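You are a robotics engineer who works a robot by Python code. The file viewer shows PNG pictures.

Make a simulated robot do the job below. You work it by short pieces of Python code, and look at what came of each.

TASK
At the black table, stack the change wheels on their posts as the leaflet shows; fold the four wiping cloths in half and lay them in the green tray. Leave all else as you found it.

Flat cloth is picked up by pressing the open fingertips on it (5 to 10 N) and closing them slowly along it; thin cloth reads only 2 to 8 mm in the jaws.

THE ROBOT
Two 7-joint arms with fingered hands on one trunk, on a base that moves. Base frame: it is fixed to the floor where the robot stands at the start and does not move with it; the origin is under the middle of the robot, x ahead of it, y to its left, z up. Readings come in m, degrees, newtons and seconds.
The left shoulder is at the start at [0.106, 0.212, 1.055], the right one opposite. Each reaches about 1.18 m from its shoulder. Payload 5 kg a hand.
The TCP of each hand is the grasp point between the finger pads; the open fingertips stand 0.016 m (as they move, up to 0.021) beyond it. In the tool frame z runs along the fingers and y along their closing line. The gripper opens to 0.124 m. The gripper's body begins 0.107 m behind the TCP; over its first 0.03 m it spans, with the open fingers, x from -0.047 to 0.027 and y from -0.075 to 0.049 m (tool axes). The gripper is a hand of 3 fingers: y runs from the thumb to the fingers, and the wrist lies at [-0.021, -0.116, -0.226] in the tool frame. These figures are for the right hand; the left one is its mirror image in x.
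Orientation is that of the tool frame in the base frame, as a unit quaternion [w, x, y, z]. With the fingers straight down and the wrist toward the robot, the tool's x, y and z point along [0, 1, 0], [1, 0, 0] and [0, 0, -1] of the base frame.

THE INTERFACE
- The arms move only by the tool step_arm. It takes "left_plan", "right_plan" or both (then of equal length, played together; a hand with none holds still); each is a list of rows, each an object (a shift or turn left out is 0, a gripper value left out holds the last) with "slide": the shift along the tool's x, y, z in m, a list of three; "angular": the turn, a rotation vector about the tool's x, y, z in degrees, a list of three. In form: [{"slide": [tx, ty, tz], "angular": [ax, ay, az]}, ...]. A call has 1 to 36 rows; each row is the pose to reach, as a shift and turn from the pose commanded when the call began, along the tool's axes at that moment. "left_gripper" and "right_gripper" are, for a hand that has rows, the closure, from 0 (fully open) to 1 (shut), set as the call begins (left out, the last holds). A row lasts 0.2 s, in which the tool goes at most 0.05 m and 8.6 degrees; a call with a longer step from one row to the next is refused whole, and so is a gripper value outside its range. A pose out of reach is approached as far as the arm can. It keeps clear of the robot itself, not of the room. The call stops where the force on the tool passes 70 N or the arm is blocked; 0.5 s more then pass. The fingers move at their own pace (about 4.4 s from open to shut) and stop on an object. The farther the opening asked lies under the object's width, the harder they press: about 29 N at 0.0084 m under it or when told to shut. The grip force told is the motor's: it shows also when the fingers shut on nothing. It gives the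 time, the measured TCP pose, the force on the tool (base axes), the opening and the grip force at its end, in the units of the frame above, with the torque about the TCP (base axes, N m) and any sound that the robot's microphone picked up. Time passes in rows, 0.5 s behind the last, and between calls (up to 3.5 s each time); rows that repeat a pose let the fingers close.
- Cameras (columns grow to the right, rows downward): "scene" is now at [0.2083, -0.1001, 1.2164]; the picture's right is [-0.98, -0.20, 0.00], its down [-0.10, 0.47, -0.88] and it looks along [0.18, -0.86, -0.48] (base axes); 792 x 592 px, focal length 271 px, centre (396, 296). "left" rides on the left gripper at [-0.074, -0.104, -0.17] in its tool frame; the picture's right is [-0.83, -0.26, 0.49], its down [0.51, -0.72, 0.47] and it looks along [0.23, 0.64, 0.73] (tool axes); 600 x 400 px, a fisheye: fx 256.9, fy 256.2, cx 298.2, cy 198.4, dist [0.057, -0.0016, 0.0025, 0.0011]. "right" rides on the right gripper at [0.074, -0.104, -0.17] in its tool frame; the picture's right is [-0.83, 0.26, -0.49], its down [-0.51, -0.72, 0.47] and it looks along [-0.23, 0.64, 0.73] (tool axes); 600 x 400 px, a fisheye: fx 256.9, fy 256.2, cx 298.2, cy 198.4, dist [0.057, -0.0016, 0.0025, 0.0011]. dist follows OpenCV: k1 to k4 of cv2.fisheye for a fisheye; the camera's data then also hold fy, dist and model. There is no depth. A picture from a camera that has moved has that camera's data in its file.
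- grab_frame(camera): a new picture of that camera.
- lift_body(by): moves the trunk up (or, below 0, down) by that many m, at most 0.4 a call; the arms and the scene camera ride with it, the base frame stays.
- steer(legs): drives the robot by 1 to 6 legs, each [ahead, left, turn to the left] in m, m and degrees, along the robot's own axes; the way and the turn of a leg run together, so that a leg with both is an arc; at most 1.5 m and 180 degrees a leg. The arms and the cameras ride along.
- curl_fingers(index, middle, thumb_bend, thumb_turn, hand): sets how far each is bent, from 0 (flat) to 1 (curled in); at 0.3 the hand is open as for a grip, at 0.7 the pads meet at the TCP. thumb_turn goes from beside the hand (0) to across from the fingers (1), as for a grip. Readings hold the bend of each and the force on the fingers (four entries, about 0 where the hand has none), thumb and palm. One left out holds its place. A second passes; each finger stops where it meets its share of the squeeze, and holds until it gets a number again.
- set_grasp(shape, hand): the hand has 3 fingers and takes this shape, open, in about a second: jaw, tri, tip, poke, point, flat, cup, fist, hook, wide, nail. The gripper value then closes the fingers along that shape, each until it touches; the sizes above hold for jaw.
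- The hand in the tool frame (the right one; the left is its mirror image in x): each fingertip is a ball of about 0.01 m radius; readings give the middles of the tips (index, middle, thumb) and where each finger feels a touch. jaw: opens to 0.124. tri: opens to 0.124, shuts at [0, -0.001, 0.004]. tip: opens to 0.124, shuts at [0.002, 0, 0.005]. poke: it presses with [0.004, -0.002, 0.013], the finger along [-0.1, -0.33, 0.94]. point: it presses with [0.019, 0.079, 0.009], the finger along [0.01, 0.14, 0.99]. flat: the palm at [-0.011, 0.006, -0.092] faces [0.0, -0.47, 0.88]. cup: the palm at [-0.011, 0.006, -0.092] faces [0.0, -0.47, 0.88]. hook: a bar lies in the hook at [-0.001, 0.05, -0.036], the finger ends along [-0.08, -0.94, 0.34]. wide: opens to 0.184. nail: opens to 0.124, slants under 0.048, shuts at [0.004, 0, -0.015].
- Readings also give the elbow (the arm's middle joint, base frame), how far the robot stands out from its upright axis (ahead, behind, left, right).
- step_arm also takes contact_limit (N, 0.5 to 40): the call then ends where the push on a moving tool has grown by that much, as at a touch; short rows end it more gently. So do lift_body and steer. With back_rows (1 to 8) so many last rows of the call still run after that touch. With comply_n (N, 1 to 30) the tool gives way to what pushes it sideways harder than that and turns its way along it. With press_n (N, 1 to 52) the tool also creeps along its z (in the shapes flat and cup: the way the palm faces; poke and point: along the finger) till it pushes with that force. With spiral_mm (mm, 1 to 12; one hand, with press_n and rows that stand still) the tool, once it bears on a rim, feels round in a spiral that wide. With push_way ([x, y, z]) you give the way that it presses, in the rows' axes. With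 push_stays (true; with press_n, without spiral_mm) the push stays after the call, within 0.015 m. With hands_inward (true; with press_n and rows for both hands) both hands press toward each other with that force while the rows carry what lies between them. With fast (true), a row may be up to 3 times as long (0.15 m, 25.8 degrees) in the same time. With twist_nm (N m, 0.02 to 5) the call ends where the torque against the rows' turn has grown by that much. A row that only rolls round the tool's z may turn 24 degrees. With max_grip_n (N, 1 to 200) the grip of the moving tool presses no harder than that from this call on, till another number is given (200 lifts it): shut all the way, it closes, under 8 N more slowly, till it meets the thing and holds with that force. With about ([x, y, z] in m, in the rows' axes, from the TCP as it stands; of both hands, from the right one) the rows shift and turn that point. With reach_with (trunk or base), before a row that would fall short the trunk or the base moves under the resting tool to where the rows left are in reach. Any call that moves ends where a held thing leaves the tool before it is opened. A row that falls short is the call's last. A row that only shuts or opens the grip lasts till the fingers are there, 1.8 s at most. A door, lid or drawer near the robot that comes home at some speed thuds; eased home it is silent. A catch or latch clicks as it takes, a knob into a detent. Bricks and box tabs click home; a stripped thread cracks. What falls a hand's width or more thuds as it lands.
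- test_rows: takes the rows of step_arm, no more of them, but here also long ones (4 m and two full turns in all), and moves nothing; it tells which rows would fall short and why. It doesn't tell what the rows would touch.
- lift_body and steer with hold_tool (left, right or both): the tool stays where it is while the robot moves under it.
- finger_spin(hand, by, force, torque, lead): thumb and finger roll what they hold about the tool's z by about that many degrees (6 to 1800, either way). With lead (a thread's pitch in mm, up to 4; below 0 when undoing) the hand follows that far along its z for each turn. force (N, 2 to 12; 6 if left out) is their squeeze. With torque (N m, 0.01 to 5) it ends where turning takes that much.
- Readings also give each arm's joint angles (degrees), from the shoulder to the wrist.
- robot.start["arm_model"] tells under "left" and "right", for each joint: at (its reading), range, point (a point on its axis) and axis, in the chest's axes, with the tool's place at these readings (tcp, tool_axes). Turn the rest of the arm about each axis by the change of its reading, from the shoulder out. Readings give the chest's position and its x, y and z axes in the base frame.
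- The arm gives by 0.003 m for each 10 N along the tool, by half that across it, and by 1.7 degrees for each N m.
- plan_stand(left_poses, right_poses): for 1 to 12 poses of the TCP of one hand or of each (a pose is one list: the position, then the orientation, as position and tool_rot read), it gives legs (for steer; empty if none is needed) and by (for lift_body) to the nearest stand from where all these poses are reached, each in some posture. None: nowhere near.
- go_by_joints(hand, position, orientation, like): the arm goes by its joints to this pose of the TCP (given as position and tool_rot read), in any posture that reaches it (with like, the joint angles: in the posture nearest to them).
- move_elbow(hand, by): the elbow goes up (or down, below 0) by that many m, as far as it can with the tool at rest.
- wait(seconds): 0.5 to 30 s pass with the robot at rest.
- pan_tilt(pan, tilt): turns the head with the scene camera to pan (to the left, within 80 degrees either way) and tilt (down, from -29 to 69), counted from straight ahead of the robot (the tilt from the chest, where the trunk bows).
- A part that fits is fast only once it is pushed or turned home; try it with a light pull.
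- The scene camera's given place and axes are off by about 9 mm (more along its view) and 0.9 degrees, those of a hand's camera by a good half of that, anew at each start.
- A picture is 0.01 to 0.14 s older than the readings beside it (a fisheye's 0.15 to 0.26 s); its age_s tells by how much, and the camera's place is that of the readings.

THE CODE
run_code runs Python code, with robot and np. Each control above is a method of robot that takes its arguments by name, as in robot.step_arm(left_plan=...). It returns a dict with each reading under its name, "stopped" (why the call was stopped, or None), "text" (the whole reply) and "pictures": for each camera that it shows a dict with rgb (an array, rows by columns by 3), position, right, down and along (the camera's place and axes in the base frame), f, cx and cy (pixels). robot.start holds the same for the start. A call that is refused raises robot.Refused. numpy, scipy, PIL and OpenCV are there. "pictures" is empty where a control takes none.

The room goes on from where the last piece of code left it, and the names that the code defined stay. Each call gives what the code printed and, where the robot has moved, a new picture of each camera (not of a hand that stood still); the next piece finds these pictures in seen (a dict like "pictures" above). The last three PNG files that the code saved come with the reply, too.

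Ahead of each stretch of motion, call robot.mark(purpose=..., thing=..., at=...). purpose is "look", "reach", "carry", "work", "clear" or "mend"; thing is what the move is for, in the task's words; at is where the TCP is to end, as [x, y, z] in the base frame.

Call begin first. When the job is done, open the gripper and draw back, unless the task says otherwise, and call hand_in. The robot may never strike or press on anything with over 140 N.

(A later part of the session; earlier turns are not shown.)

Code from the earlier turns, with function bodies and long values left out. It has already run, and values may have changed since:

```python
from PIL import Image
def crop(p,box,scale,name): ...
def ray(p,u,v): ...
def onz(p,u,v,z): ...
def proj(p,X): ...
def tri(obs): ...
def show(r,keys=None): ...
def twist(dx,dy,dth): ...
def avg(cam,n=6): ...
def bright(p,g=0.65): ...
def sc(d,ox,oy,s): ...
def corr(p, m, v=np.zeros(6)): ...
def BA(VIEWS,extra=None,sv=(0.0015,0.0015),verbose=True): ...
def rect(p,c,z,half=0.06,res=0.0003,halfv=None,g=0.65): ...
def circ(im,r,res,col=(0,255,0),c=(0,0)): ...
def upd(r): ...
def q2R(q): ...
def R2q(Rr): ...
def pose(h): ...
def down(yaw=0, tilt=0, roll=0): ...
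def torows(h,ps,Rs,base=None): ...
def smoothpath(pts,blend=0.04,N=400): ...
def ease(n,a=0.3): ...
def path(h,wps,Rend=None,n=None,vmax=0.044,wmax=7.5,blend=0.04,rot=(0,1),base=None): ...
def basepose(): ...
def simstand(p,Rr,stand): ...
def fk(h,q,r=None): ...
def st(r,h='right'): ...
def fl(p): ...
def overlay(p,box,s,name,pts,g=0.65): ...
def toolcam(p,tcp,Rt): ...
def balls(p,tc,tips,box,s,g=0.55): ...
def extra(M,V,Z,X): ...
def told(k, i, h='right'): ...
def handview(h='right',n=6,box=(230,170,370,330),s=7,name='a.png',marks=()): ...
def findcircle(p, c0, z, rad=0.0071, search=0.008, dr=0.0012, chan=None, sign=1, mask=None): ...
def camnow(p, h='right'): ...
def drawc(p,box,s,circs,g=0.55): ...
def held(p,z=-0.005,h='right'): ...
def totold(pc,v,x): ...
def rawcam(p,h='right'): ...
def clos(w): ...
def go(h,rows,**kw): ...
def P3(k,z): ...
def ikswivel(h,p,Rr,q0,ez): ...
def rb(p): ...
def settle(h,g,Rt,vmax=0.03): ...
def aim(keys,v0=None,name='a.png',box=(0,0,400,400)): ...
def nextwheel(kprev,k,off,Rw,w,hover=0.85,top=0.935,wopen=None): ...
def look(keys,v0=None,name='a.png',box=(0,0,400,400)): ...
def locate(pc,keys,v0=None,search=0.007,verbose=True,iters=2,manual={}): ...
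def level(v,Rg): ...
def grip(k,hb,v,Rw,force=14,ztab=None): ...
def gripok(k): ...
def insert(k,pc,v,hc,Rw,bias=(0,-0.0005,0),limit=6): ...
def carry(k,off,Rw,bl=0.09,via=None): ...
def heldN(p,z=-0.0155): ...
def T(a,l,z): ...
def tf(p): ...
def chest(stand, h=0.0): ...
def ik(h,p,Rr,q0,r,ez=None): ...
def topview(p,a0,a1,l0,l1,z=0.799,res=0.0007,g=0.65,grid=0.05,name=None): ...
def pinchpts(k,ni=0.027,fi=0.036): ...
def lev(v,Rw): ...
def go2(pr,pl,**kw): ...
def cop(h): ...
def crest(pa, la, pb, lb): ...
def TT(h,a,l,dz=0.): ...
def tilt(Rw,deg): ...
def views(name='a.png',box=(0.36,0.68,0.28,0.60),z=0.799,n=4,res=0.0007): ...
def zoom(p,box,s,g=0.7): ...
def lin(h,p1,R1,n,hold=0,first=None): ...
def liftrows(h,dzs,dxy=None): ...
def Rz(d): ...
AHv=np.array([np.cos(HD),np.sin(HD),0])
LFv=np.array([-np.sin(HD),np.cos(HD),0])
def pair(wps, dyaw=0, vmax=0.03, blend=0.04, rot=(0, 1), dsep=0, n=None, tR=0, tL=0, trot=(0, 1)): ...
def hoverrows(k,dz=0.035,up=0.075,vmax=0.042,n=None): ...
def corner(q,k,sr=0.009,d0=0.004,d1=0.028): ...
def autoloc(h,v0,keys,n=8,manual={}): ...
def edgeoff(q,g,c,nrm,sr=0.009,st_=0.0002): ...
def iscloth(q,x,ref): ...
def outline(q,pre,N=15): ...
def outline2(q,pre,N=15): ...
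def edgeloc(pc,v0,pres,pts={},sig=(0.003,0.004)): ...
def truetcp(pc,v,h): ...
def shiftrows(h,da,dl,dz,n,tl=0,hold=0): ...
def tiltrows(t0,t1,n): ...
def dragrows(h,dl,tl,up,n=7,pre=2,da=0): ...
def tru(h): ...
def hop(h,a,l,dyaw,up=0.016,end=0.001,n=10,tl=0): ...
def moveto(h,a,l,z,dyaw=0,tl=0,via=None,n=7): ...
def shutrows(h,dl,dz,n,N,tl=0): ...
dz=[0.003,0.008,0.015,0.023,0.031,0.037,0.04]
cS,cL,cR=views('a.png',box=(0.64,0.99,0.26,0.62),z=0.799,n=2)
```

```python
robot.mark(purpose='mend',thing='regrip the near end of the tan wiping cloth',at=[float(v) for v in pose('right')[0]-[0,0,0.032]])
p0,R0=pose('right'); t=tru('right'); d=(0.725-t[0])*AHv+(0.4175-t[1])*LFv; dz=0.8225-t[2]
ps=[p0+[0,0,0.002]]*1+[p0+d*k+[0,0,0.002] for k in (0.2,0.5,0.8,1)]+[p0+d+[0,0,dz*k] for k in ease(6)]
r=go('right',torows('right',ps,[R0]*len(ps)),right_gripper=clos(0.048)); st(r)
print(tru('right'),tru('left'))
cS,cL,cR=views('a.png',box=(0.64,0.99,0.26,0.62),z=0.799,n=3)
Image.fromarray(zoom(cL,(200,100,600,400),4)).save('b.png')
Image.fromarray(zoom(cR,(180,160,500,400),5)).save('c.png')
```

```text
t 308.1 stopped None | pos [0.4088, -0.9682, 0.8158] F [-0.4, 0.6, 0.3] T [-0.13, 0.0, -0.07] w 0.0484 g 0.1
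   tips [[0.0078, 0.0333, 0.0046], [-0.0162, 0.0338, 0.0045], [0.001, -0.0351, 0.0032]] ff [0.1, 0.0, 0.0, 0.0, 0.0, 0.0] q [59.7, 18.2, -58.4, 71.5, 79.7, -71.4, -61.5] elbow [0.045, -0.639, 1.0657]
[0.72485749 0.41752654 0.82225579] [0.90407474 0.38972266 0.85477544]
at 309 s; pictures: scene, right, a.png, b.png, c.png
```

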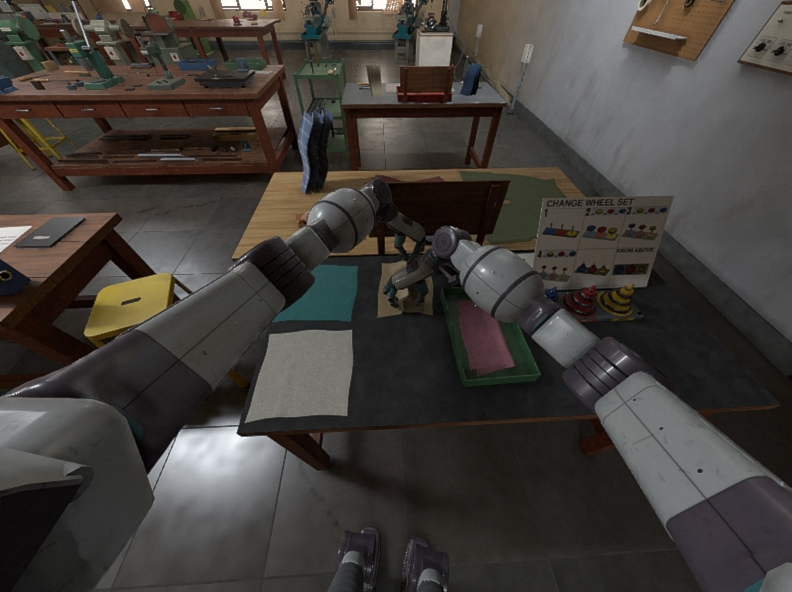

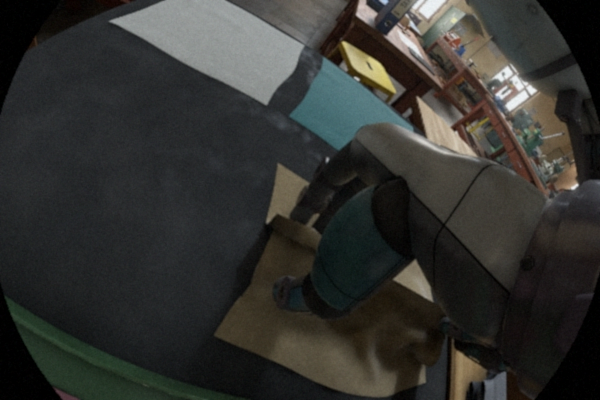

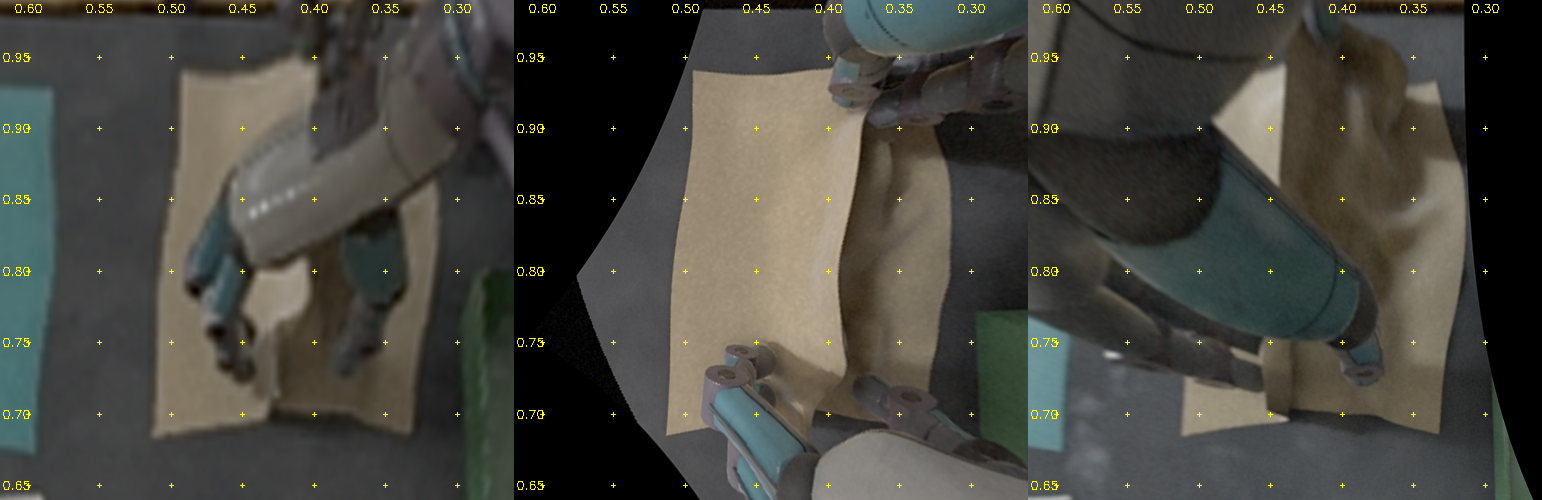

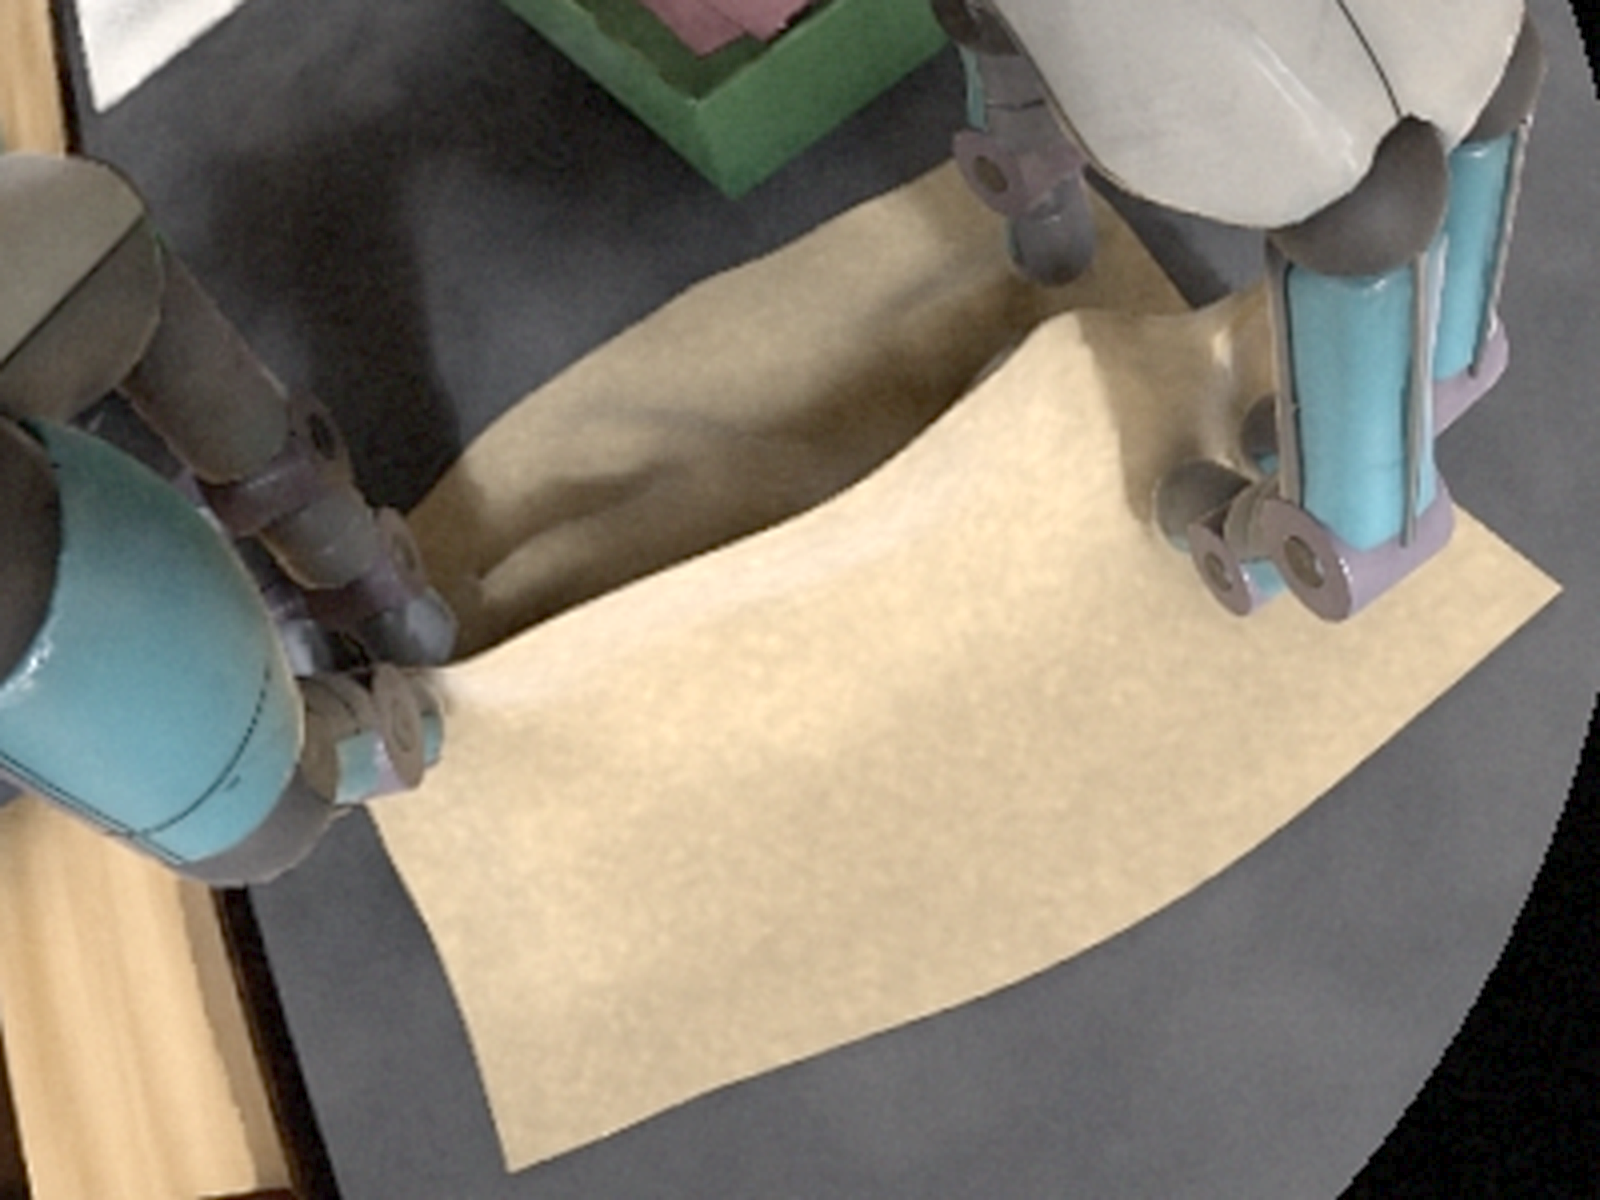

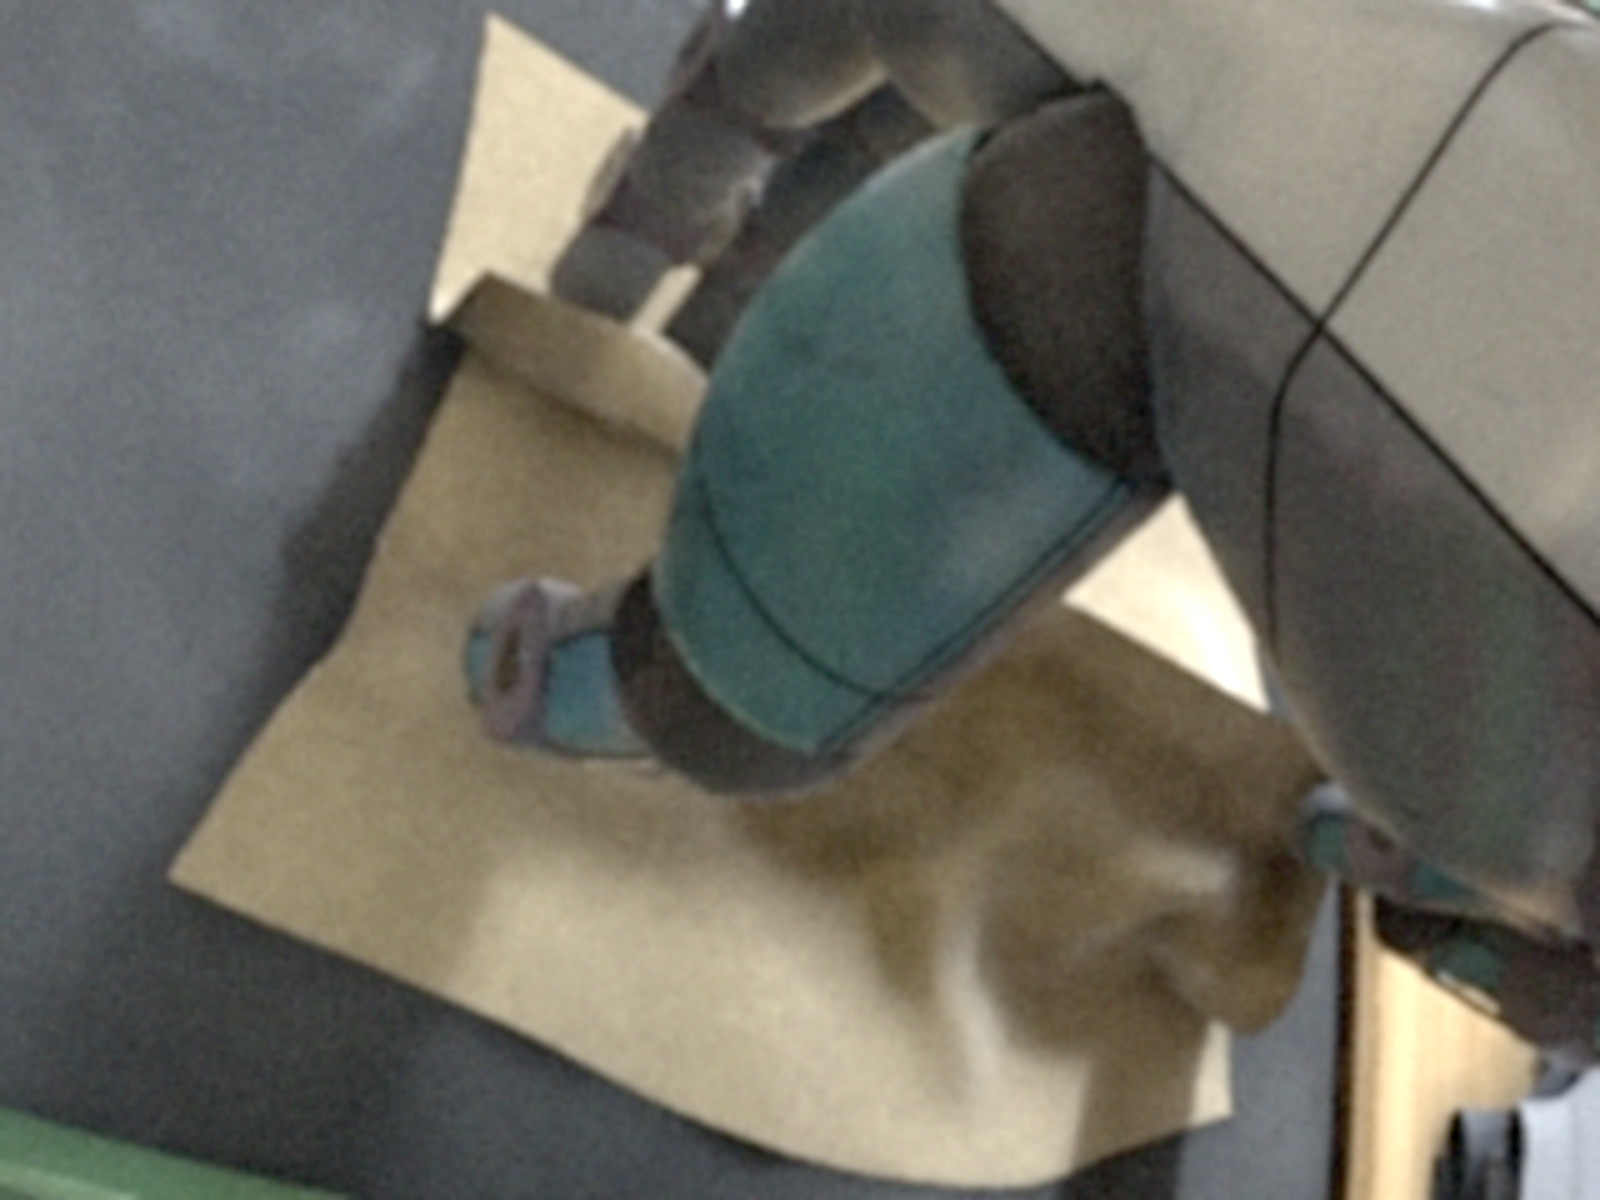

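```python
robot.mark(purpose='reach',thing='near end of the tan wiping cloth',at=[float(v) for v in pose('right')[0]-[0,0,0.003]])
r=go('right',shiftrows('right',0.001,0.001,-0.003,3,hold=9),right_gripper=1.0,max_grip_n=12); st(r); st(r,'left')
cS,cL,cR=views('a.png',box=(0.64,0.99,0.26,0.62),z=0.799,n=3)
Image.fromarray(zoom(cL,(200,100,600,400),4)).save('b.png')
Image.fromarray(zoom(cR,(180,160,500,400),5)).save('c.png')
```

```text
t 313.8 stopped None | pos [0.4097, -0.9691, 0.8139] F [-1.4, 0.2, 2.5] T [-0.13, 0.02, -0.06] w 0.0 g 12.0
   tips [[0.0074, 0.0022, 0.0055], [-0.0157, 0.0041, 0.0059], [-0.0004, -0.0161, 0.0044]] ff [0.1, 0.0, 0.0, 0.0, 0.1, 0.0] q [59.7, 18.0, -58.5, 71.1, 79.6, -71.3, -61.7] elbow [0.0471, -0.639, 1.066]
   extra {'left_mean force': [0.05, -0.49, 0.29], 'right_mean force': [-1.53, 0.16, 2.62]}
t 313.8 stopped None | pos [0.4255, -1.1458, 0.8516] F [0.1, -0.4, 0.3] T [0.11, -0.06, -0.05] w 0.0 g 28.3
   tips [[-0.009, 0.0009, 0.0044], [0.013, 0.0002, 0.0036], [-0.0003, -0.0168, 0.0019]] ff [0.0, 0.0, 0.0, 0.1, 0.0, 0.0] q [72.1, 12.6, -50.8, 35.6, 85.3, -71.7, -75.7] elbow [0.661, -0.7409, 1.15]
   extra {'left_mean force': [0.05, -0.49, 0.29], 'right_mean force': [-1.53, 0.16, 2.62]}
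at 315 s; pictures: scene, right, a.png, b.png, c.png
```

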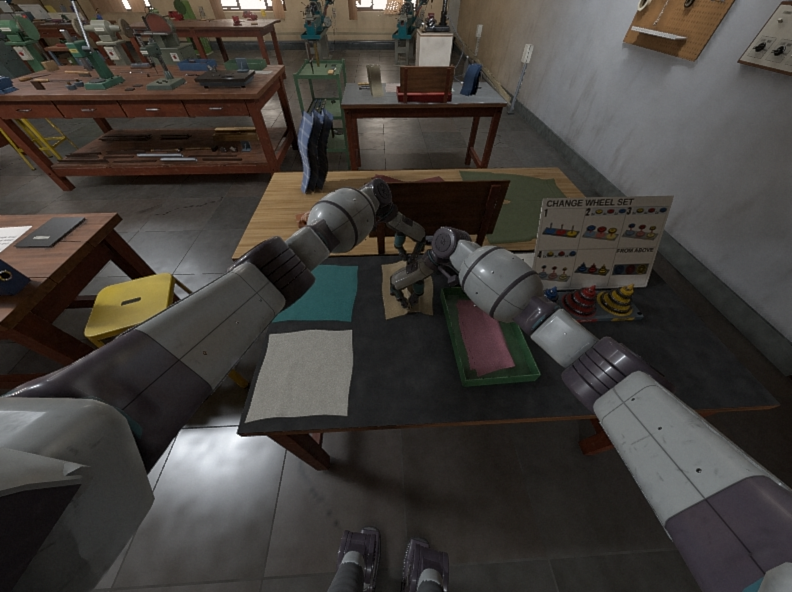

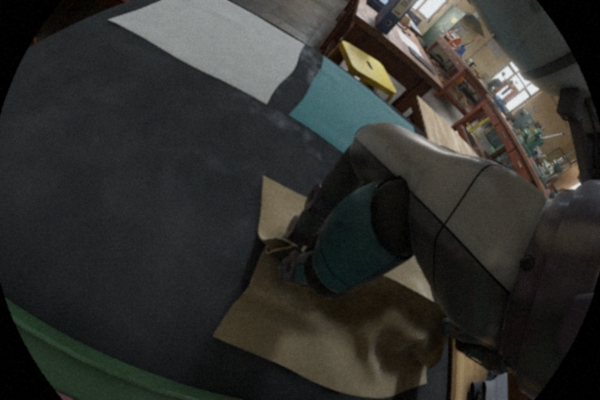

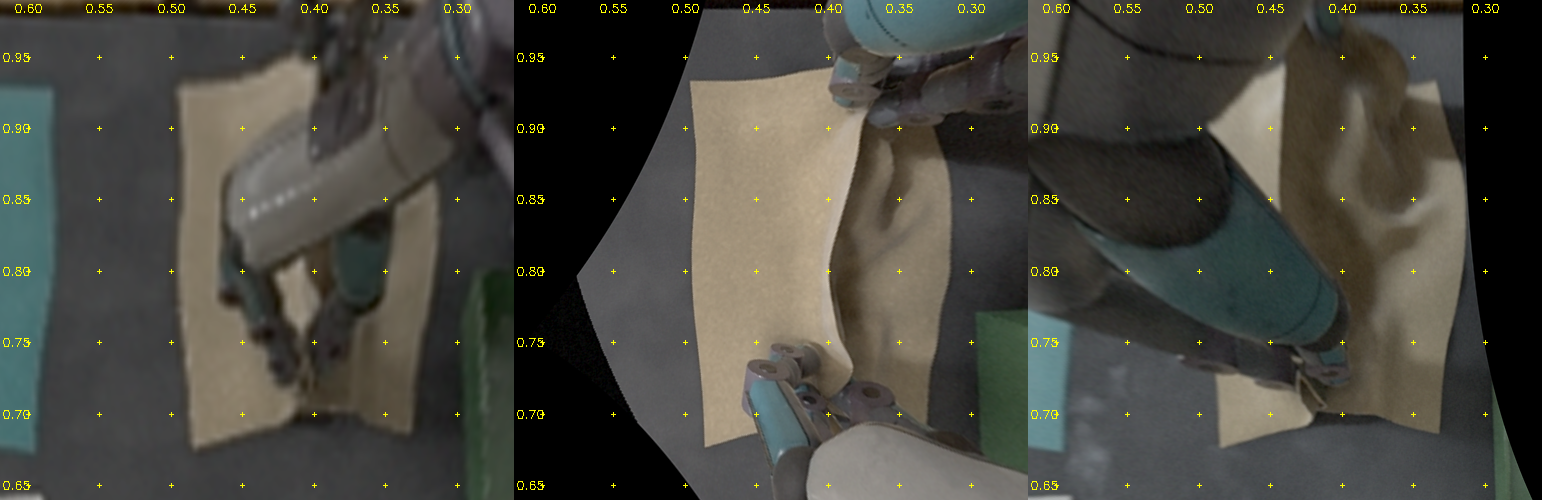

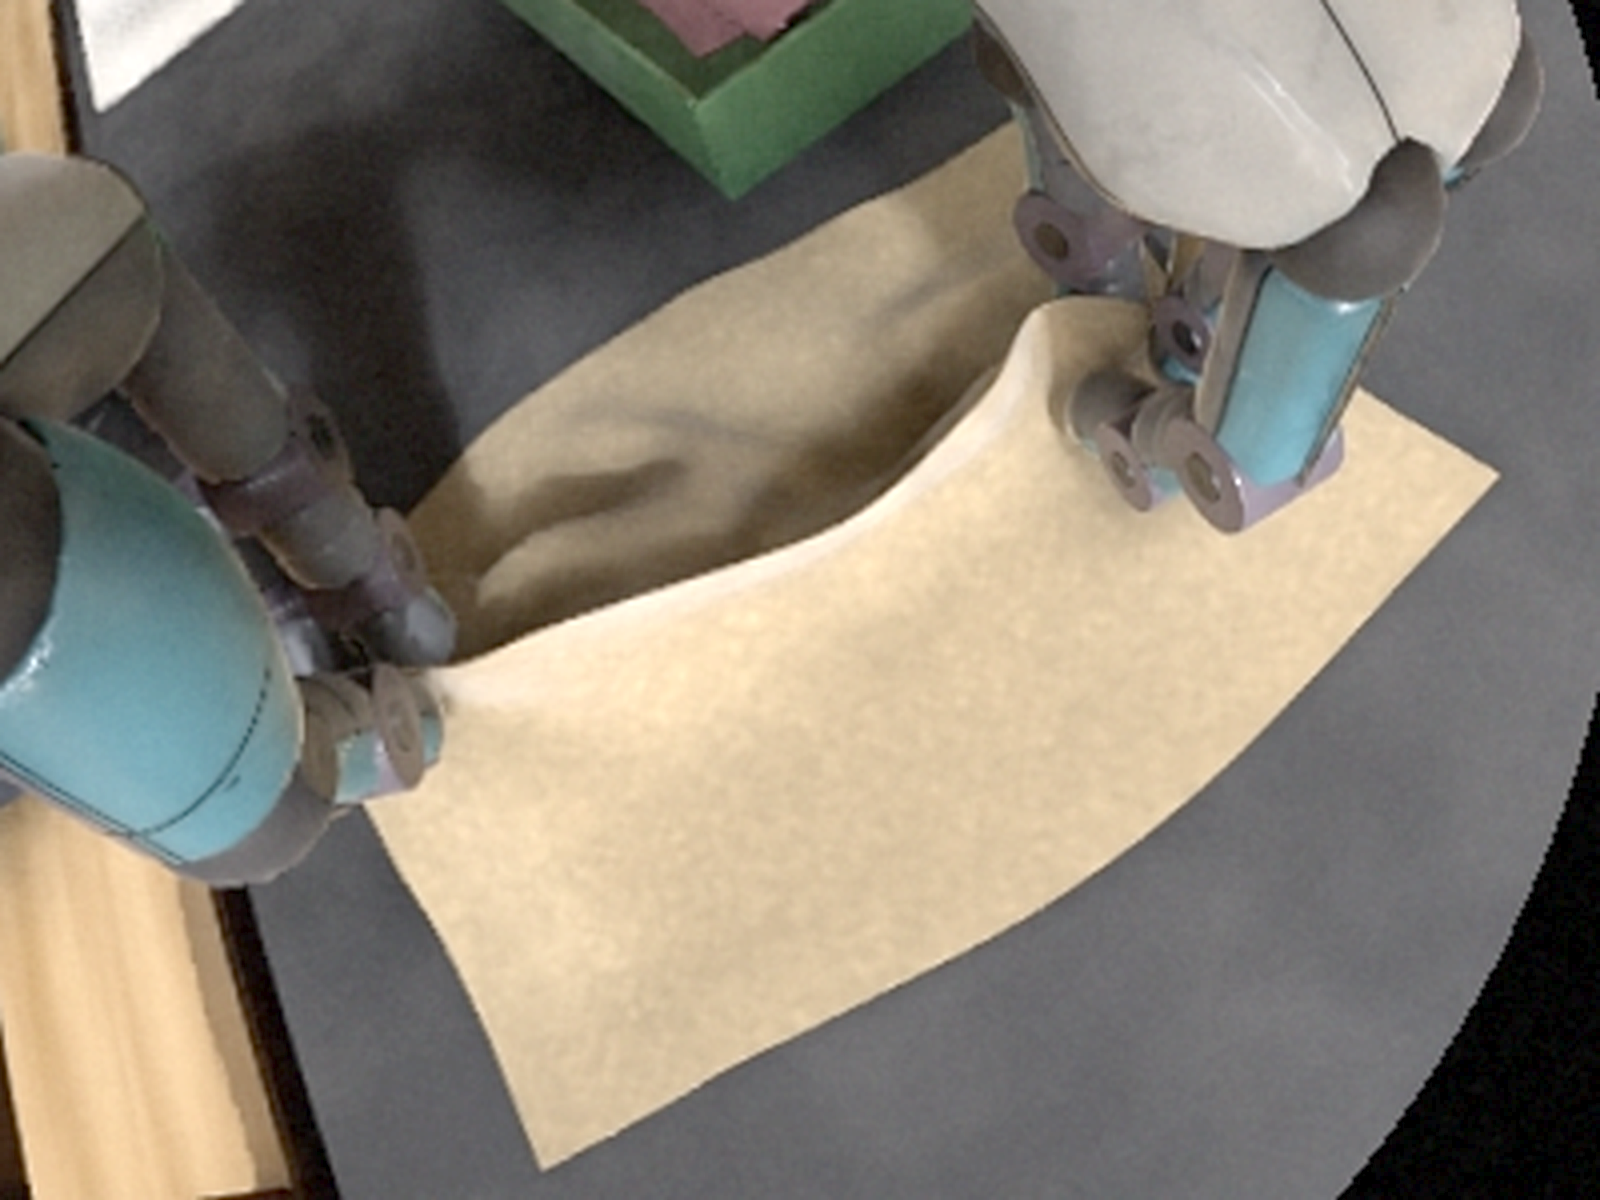

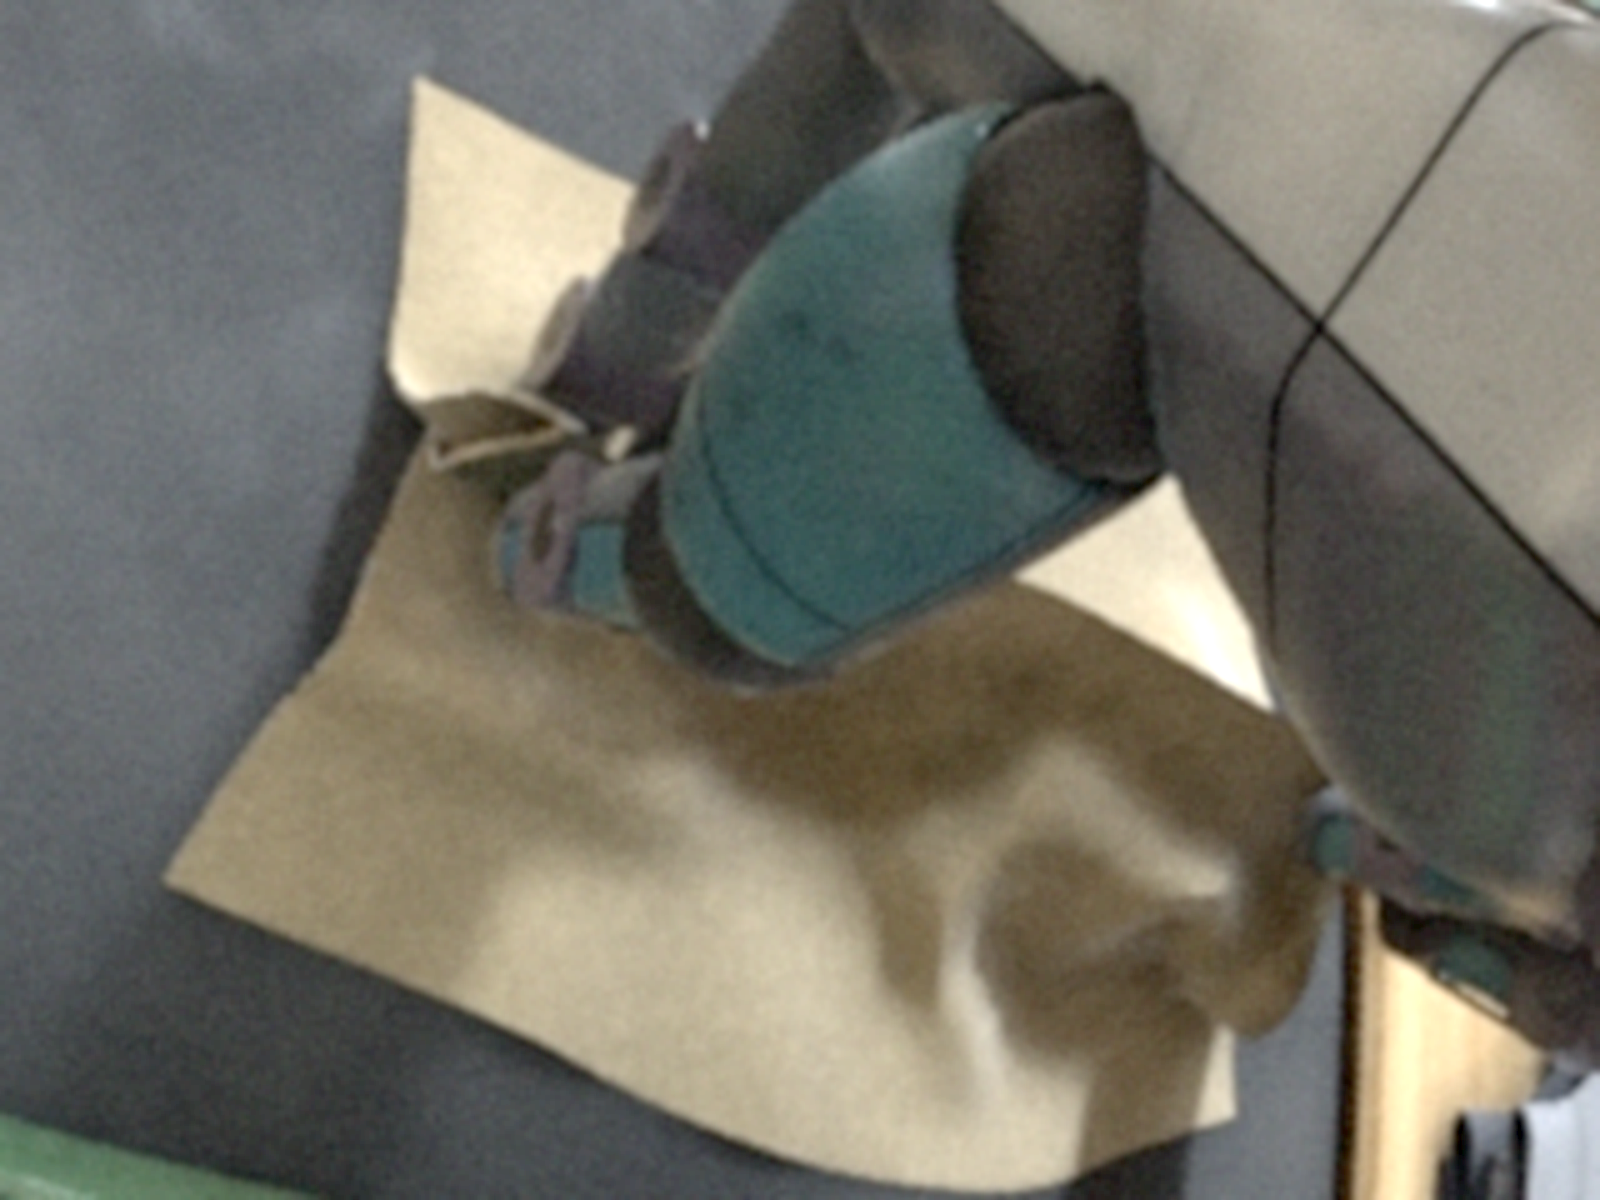

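```python
def pair(wps,dyaw=0,vmax=0.03,blend=0.04,rot=(0,1),dsep=0,n=None,tR=0,tL=0,trot=(0,1),dzd=0,zrot=(0,1)):
    (pr,Rr),(pl,Rl)=pose('right'),pose('left'); m=(pr+pl)/2; d=(pl-pr)/2; u=d*[1,1,0]; u/=np.linalg.norm(u)
    f,Ln=smoothpath([m]+[m+w[0]*AHv+w[1]*LFv+[0,0,w[2]] for w in wps],blend)
    for k in ([n] if n else range(3,37)):
        s=ease(k); ms=f(s)
        if np.linalg.norm(np.diff(np.vstack([m,ms]),axis=0),axis=1).max()<=vmax: break
    cl=lambda w:np.clip((s-w[0])/(w[1]-w[0]),0,1)
    PR=[];PL=[];RR=[];RL=[]
    for mi,ki,ti,zi in zip(ms,cl(rot),cl(trot),cl(zrot)):
        Q=Rz(dyaw*ki); di=Q.apply(d+u*dsep*ki/2)+[0,0,dzd*zi/2]; PR.append(mi-di); PL.append(mi+di); RR.append(tilt(Q*Rr,tR*ti)); RL.append(tilt(Q*Rl,tL*ti))
    return torows('right',PR,RR),torows('left',PL,RL),PR[-1],PL[-1]
def mid(): return (tru('right')+tru('left'))/2
def topair(W,**kw):
    m=mid(); return pair([np.array(w)-m for w in W],**kw)
print(mid())
pr,pl,eR,eL=topair([(0.812,0.402,0.935),(0.613,0.375,0.948)],dyaw=5.5,rot=(0.35,1),dzd=-0.012,zrot=(0,0.25),dsep=-0.002,vmax=0.026,blend=0.03)
print(len(pr),tf(eR),tf(eL))
robot.mark(purpose='carry',thing='folded tan wiping cloth to the green tray',at=[float(v) for v in eR])
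r=go2(pr,pl)
cS,cL,cR=views('a.png',box=(0.42,0.85,0.2,0.55),z=0.799,n=4)
Image.fromarray(zoom(cL,(200,100,600,400),4)).save('b.png')
Image.fromarray(zoom(cR,(180,160,500,400),5)).save('c.png')
```

```text
[0.81492934 0.403959   0.83761403]
14 [0.52200051 0.36690243 0.93028597] [0.69731802 0.37244151 0.95598597]
t 318.1 stopped None | pos [0.342, -0.7762, 0.9295] F [-0.4, 0.6, 0.4] T [-0.14, -0.01, -0.08] w 0.0 g 12.0
   tips [[0.0074, 0.0022, 0.0055], [-0.0157, 0.0041, 0.0059], [-0.0004, -0.0161, 0.0044]] ff [0.0, 0.1, 0.1, 0.0, 0.0, 0.0] q [53.4, 38.8, -56.1, 112.5, 82.3, -76.5, -45.2] elbow [-0.1061, -0.548, 1.0842]
t 318.1 stopped None | pos [0.3746, -0.9476, 0.9554] F [-0.3, -0.2, 0.5] T [0.1, -0.13, -0.05] w 0.0 g 28.7
   tips [[-0.009, 0.0009, 0.0044], [0.013, 0.0002, 0.0036], [0.0006, -0.0163, 0.0025]] ff [0.0, 0.0, 0.0, 0.0, 0.0, 0.0] q [60.6, 32.0, -53.7, 95.3, 75.3, -69.9, -30.1] elbow [0.8178, -0.6589, 1.1019]
at 319 s; pictures: scene, right, left, a.png, b.png, c.png
```

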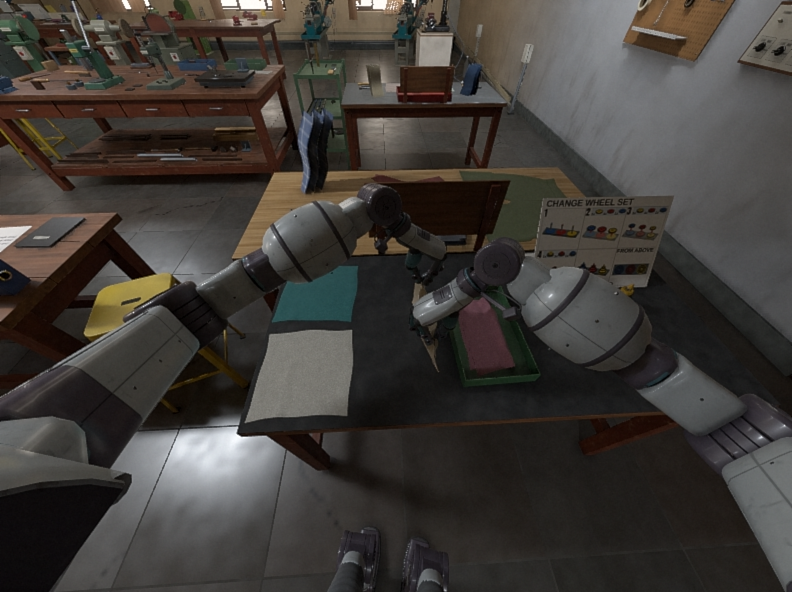

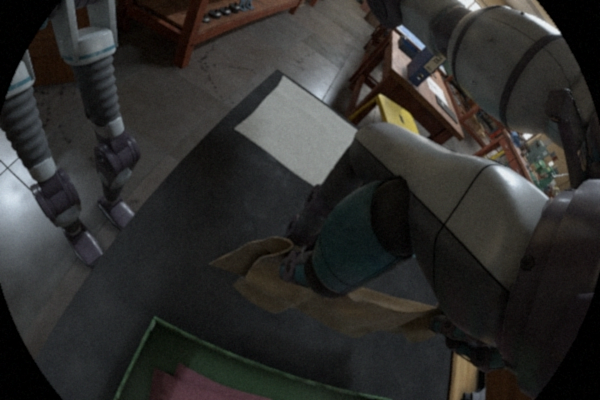

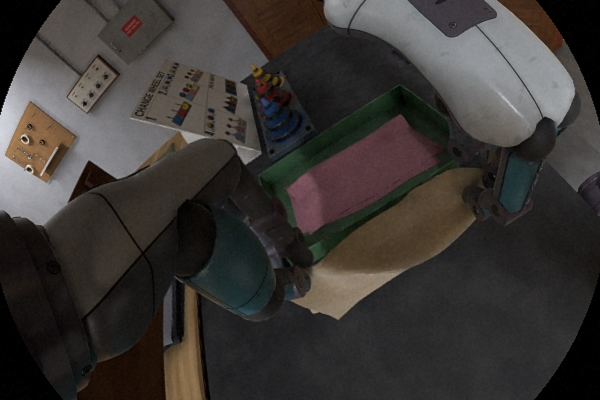

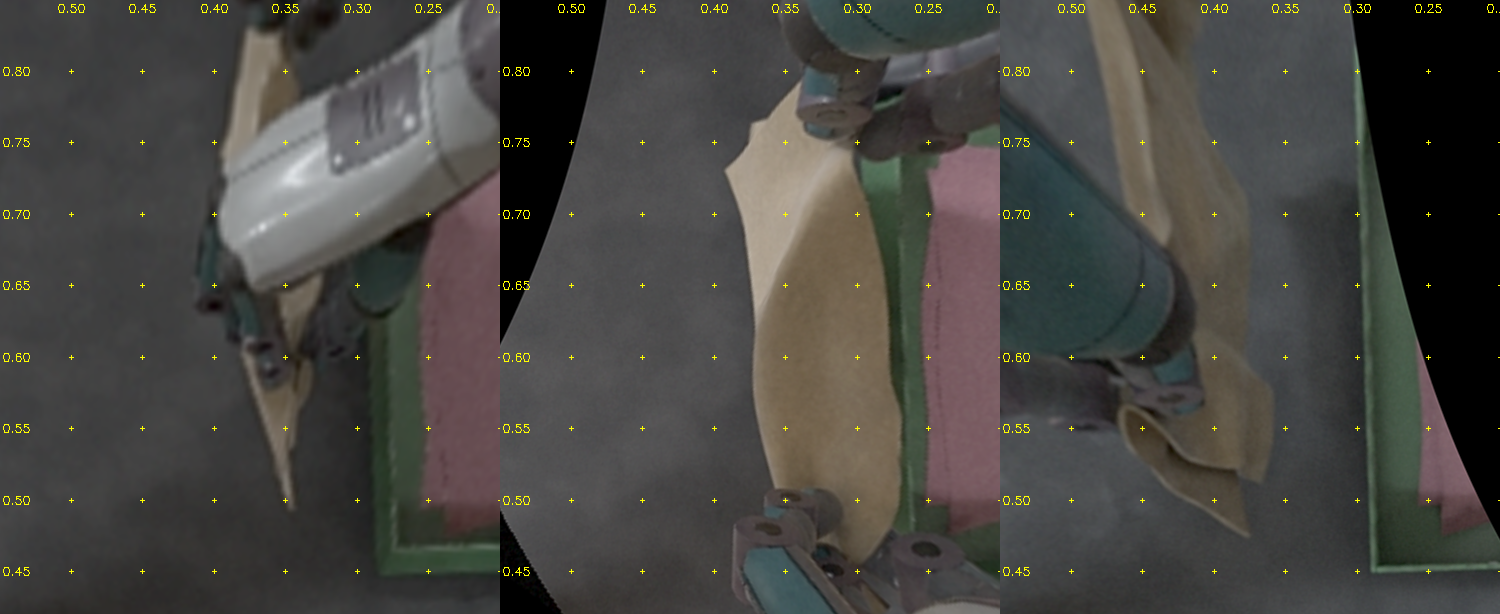

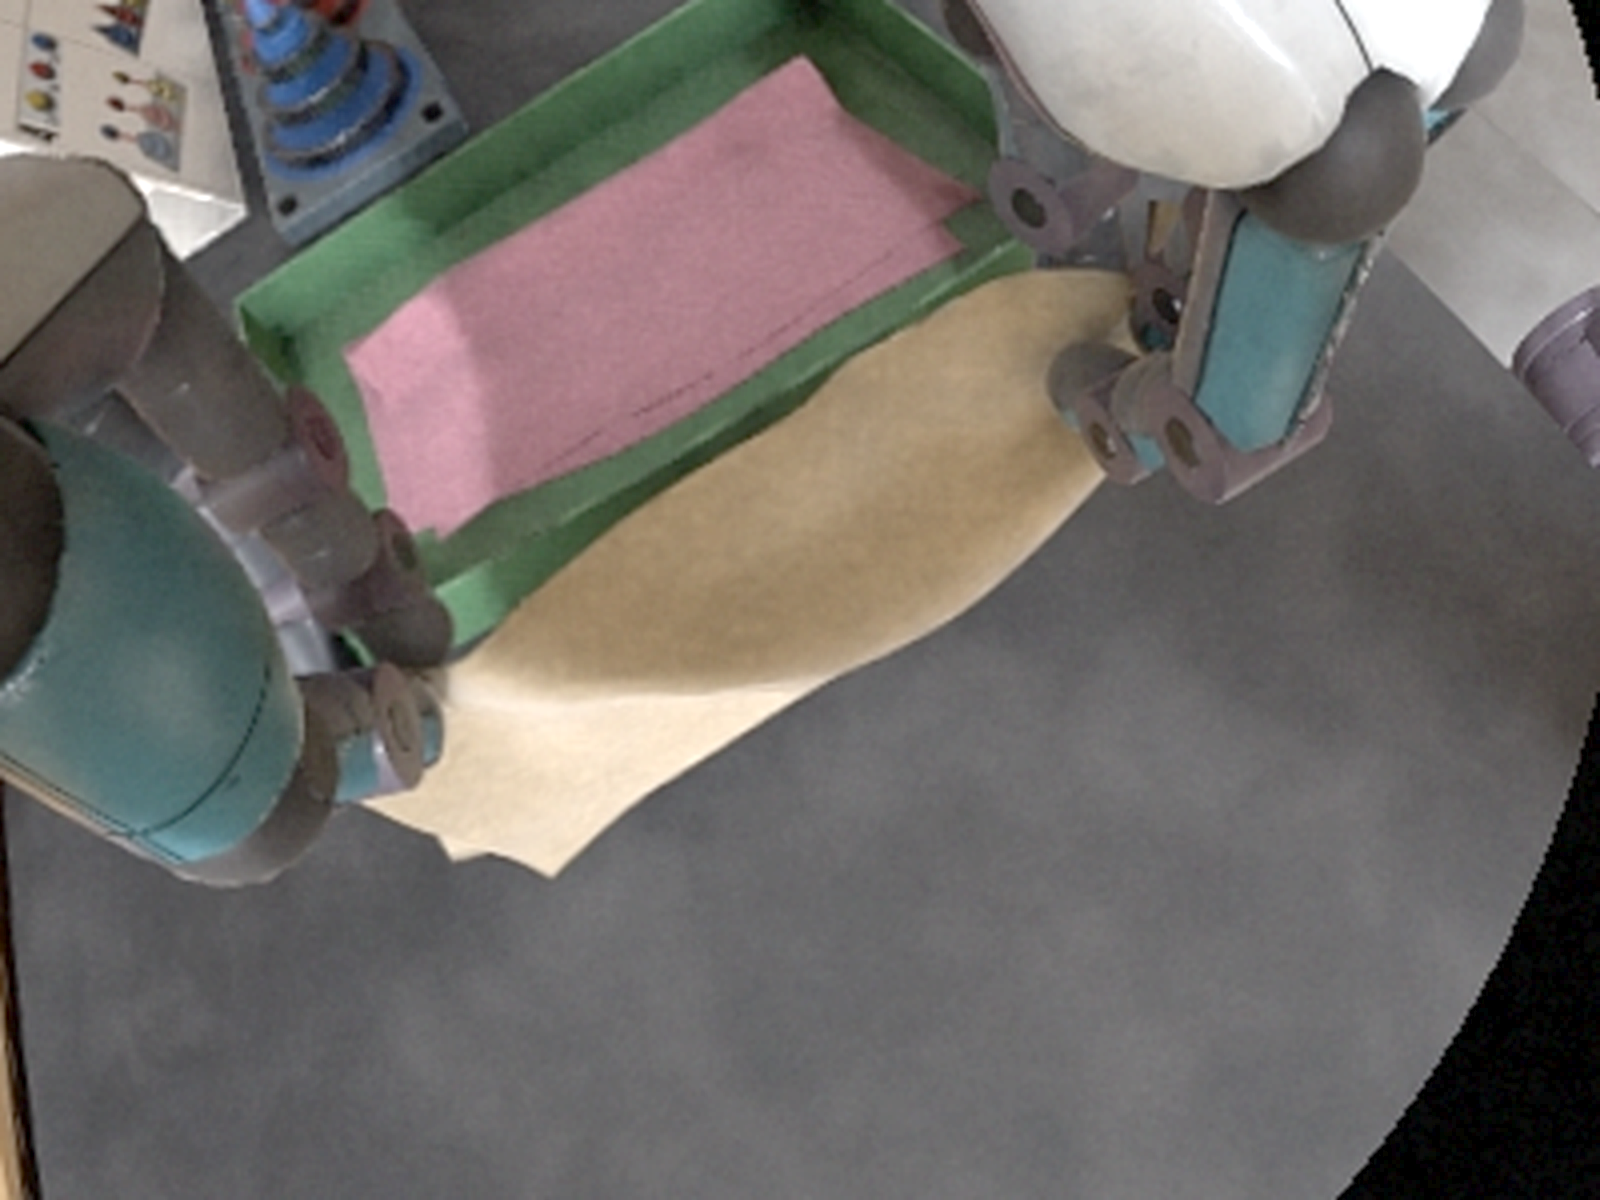

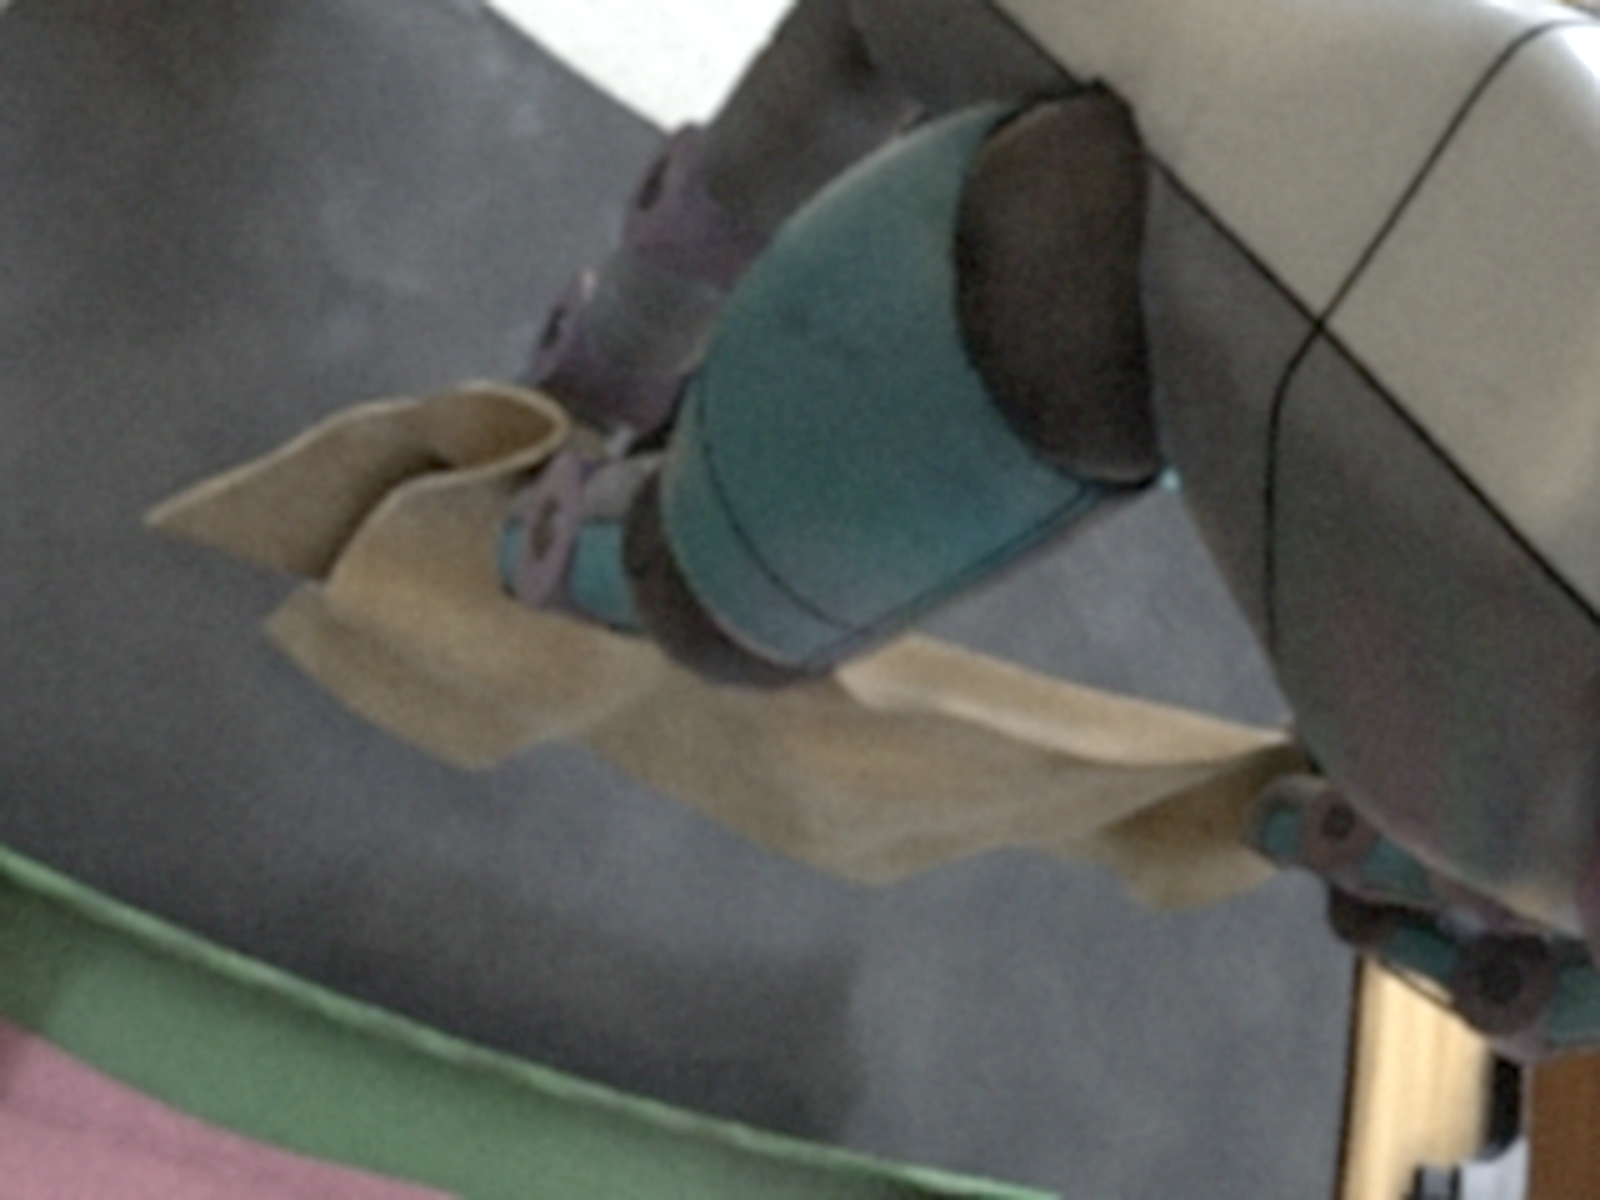

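```python
cS,cL,cR=views('a.png',box=(0.42,0.85,0.2,0.55),z=0.799,n=8)
Image.fromarray(zoom(cS,(390,260,470,390),9)).save('b.png')
def onl(q,uv,l):
    r_=ray(q,*uv); o=np.array(q['position']); t=(l-tf(o)[1])/(r_@LFv); return tf(o+r_*t).round(3)
for l in (0.355,0.365,0.375):
    print(l,'nearL',onl(cR,(209,264),l),'nearR',onl(cR,(233.6,285.6),l),'farL',onl(cL,(338.3,319.5),l),'farR',onl(cL,(313.8,315),l))
print(tru('right'),tru('left'))
```

```text
0.355 nearL [0.47  0.355 0.862] nearR [0.506 0.355 0.84 ] farL [0.784 0.355 0.636] farR [0.79  0.355 0.734]
0.365 nearL [0.472 0.365 0.831] nearR [0.512 0.365 0.806] farL [0.77  0.365 0.679] farR [0.776 0.365 0.768]
0.375 nearL [0.474 0.375 0.801] nearR [0.518 0.375 0.773] farL [0.756 0.375 0.722] farR [0.761 0.375 0.803]
[0.52480299 0.3807298  0.93578212] [0.70023117 0.36976999 0.95874986]
at 325 s; pictures: a.png, b.png
```

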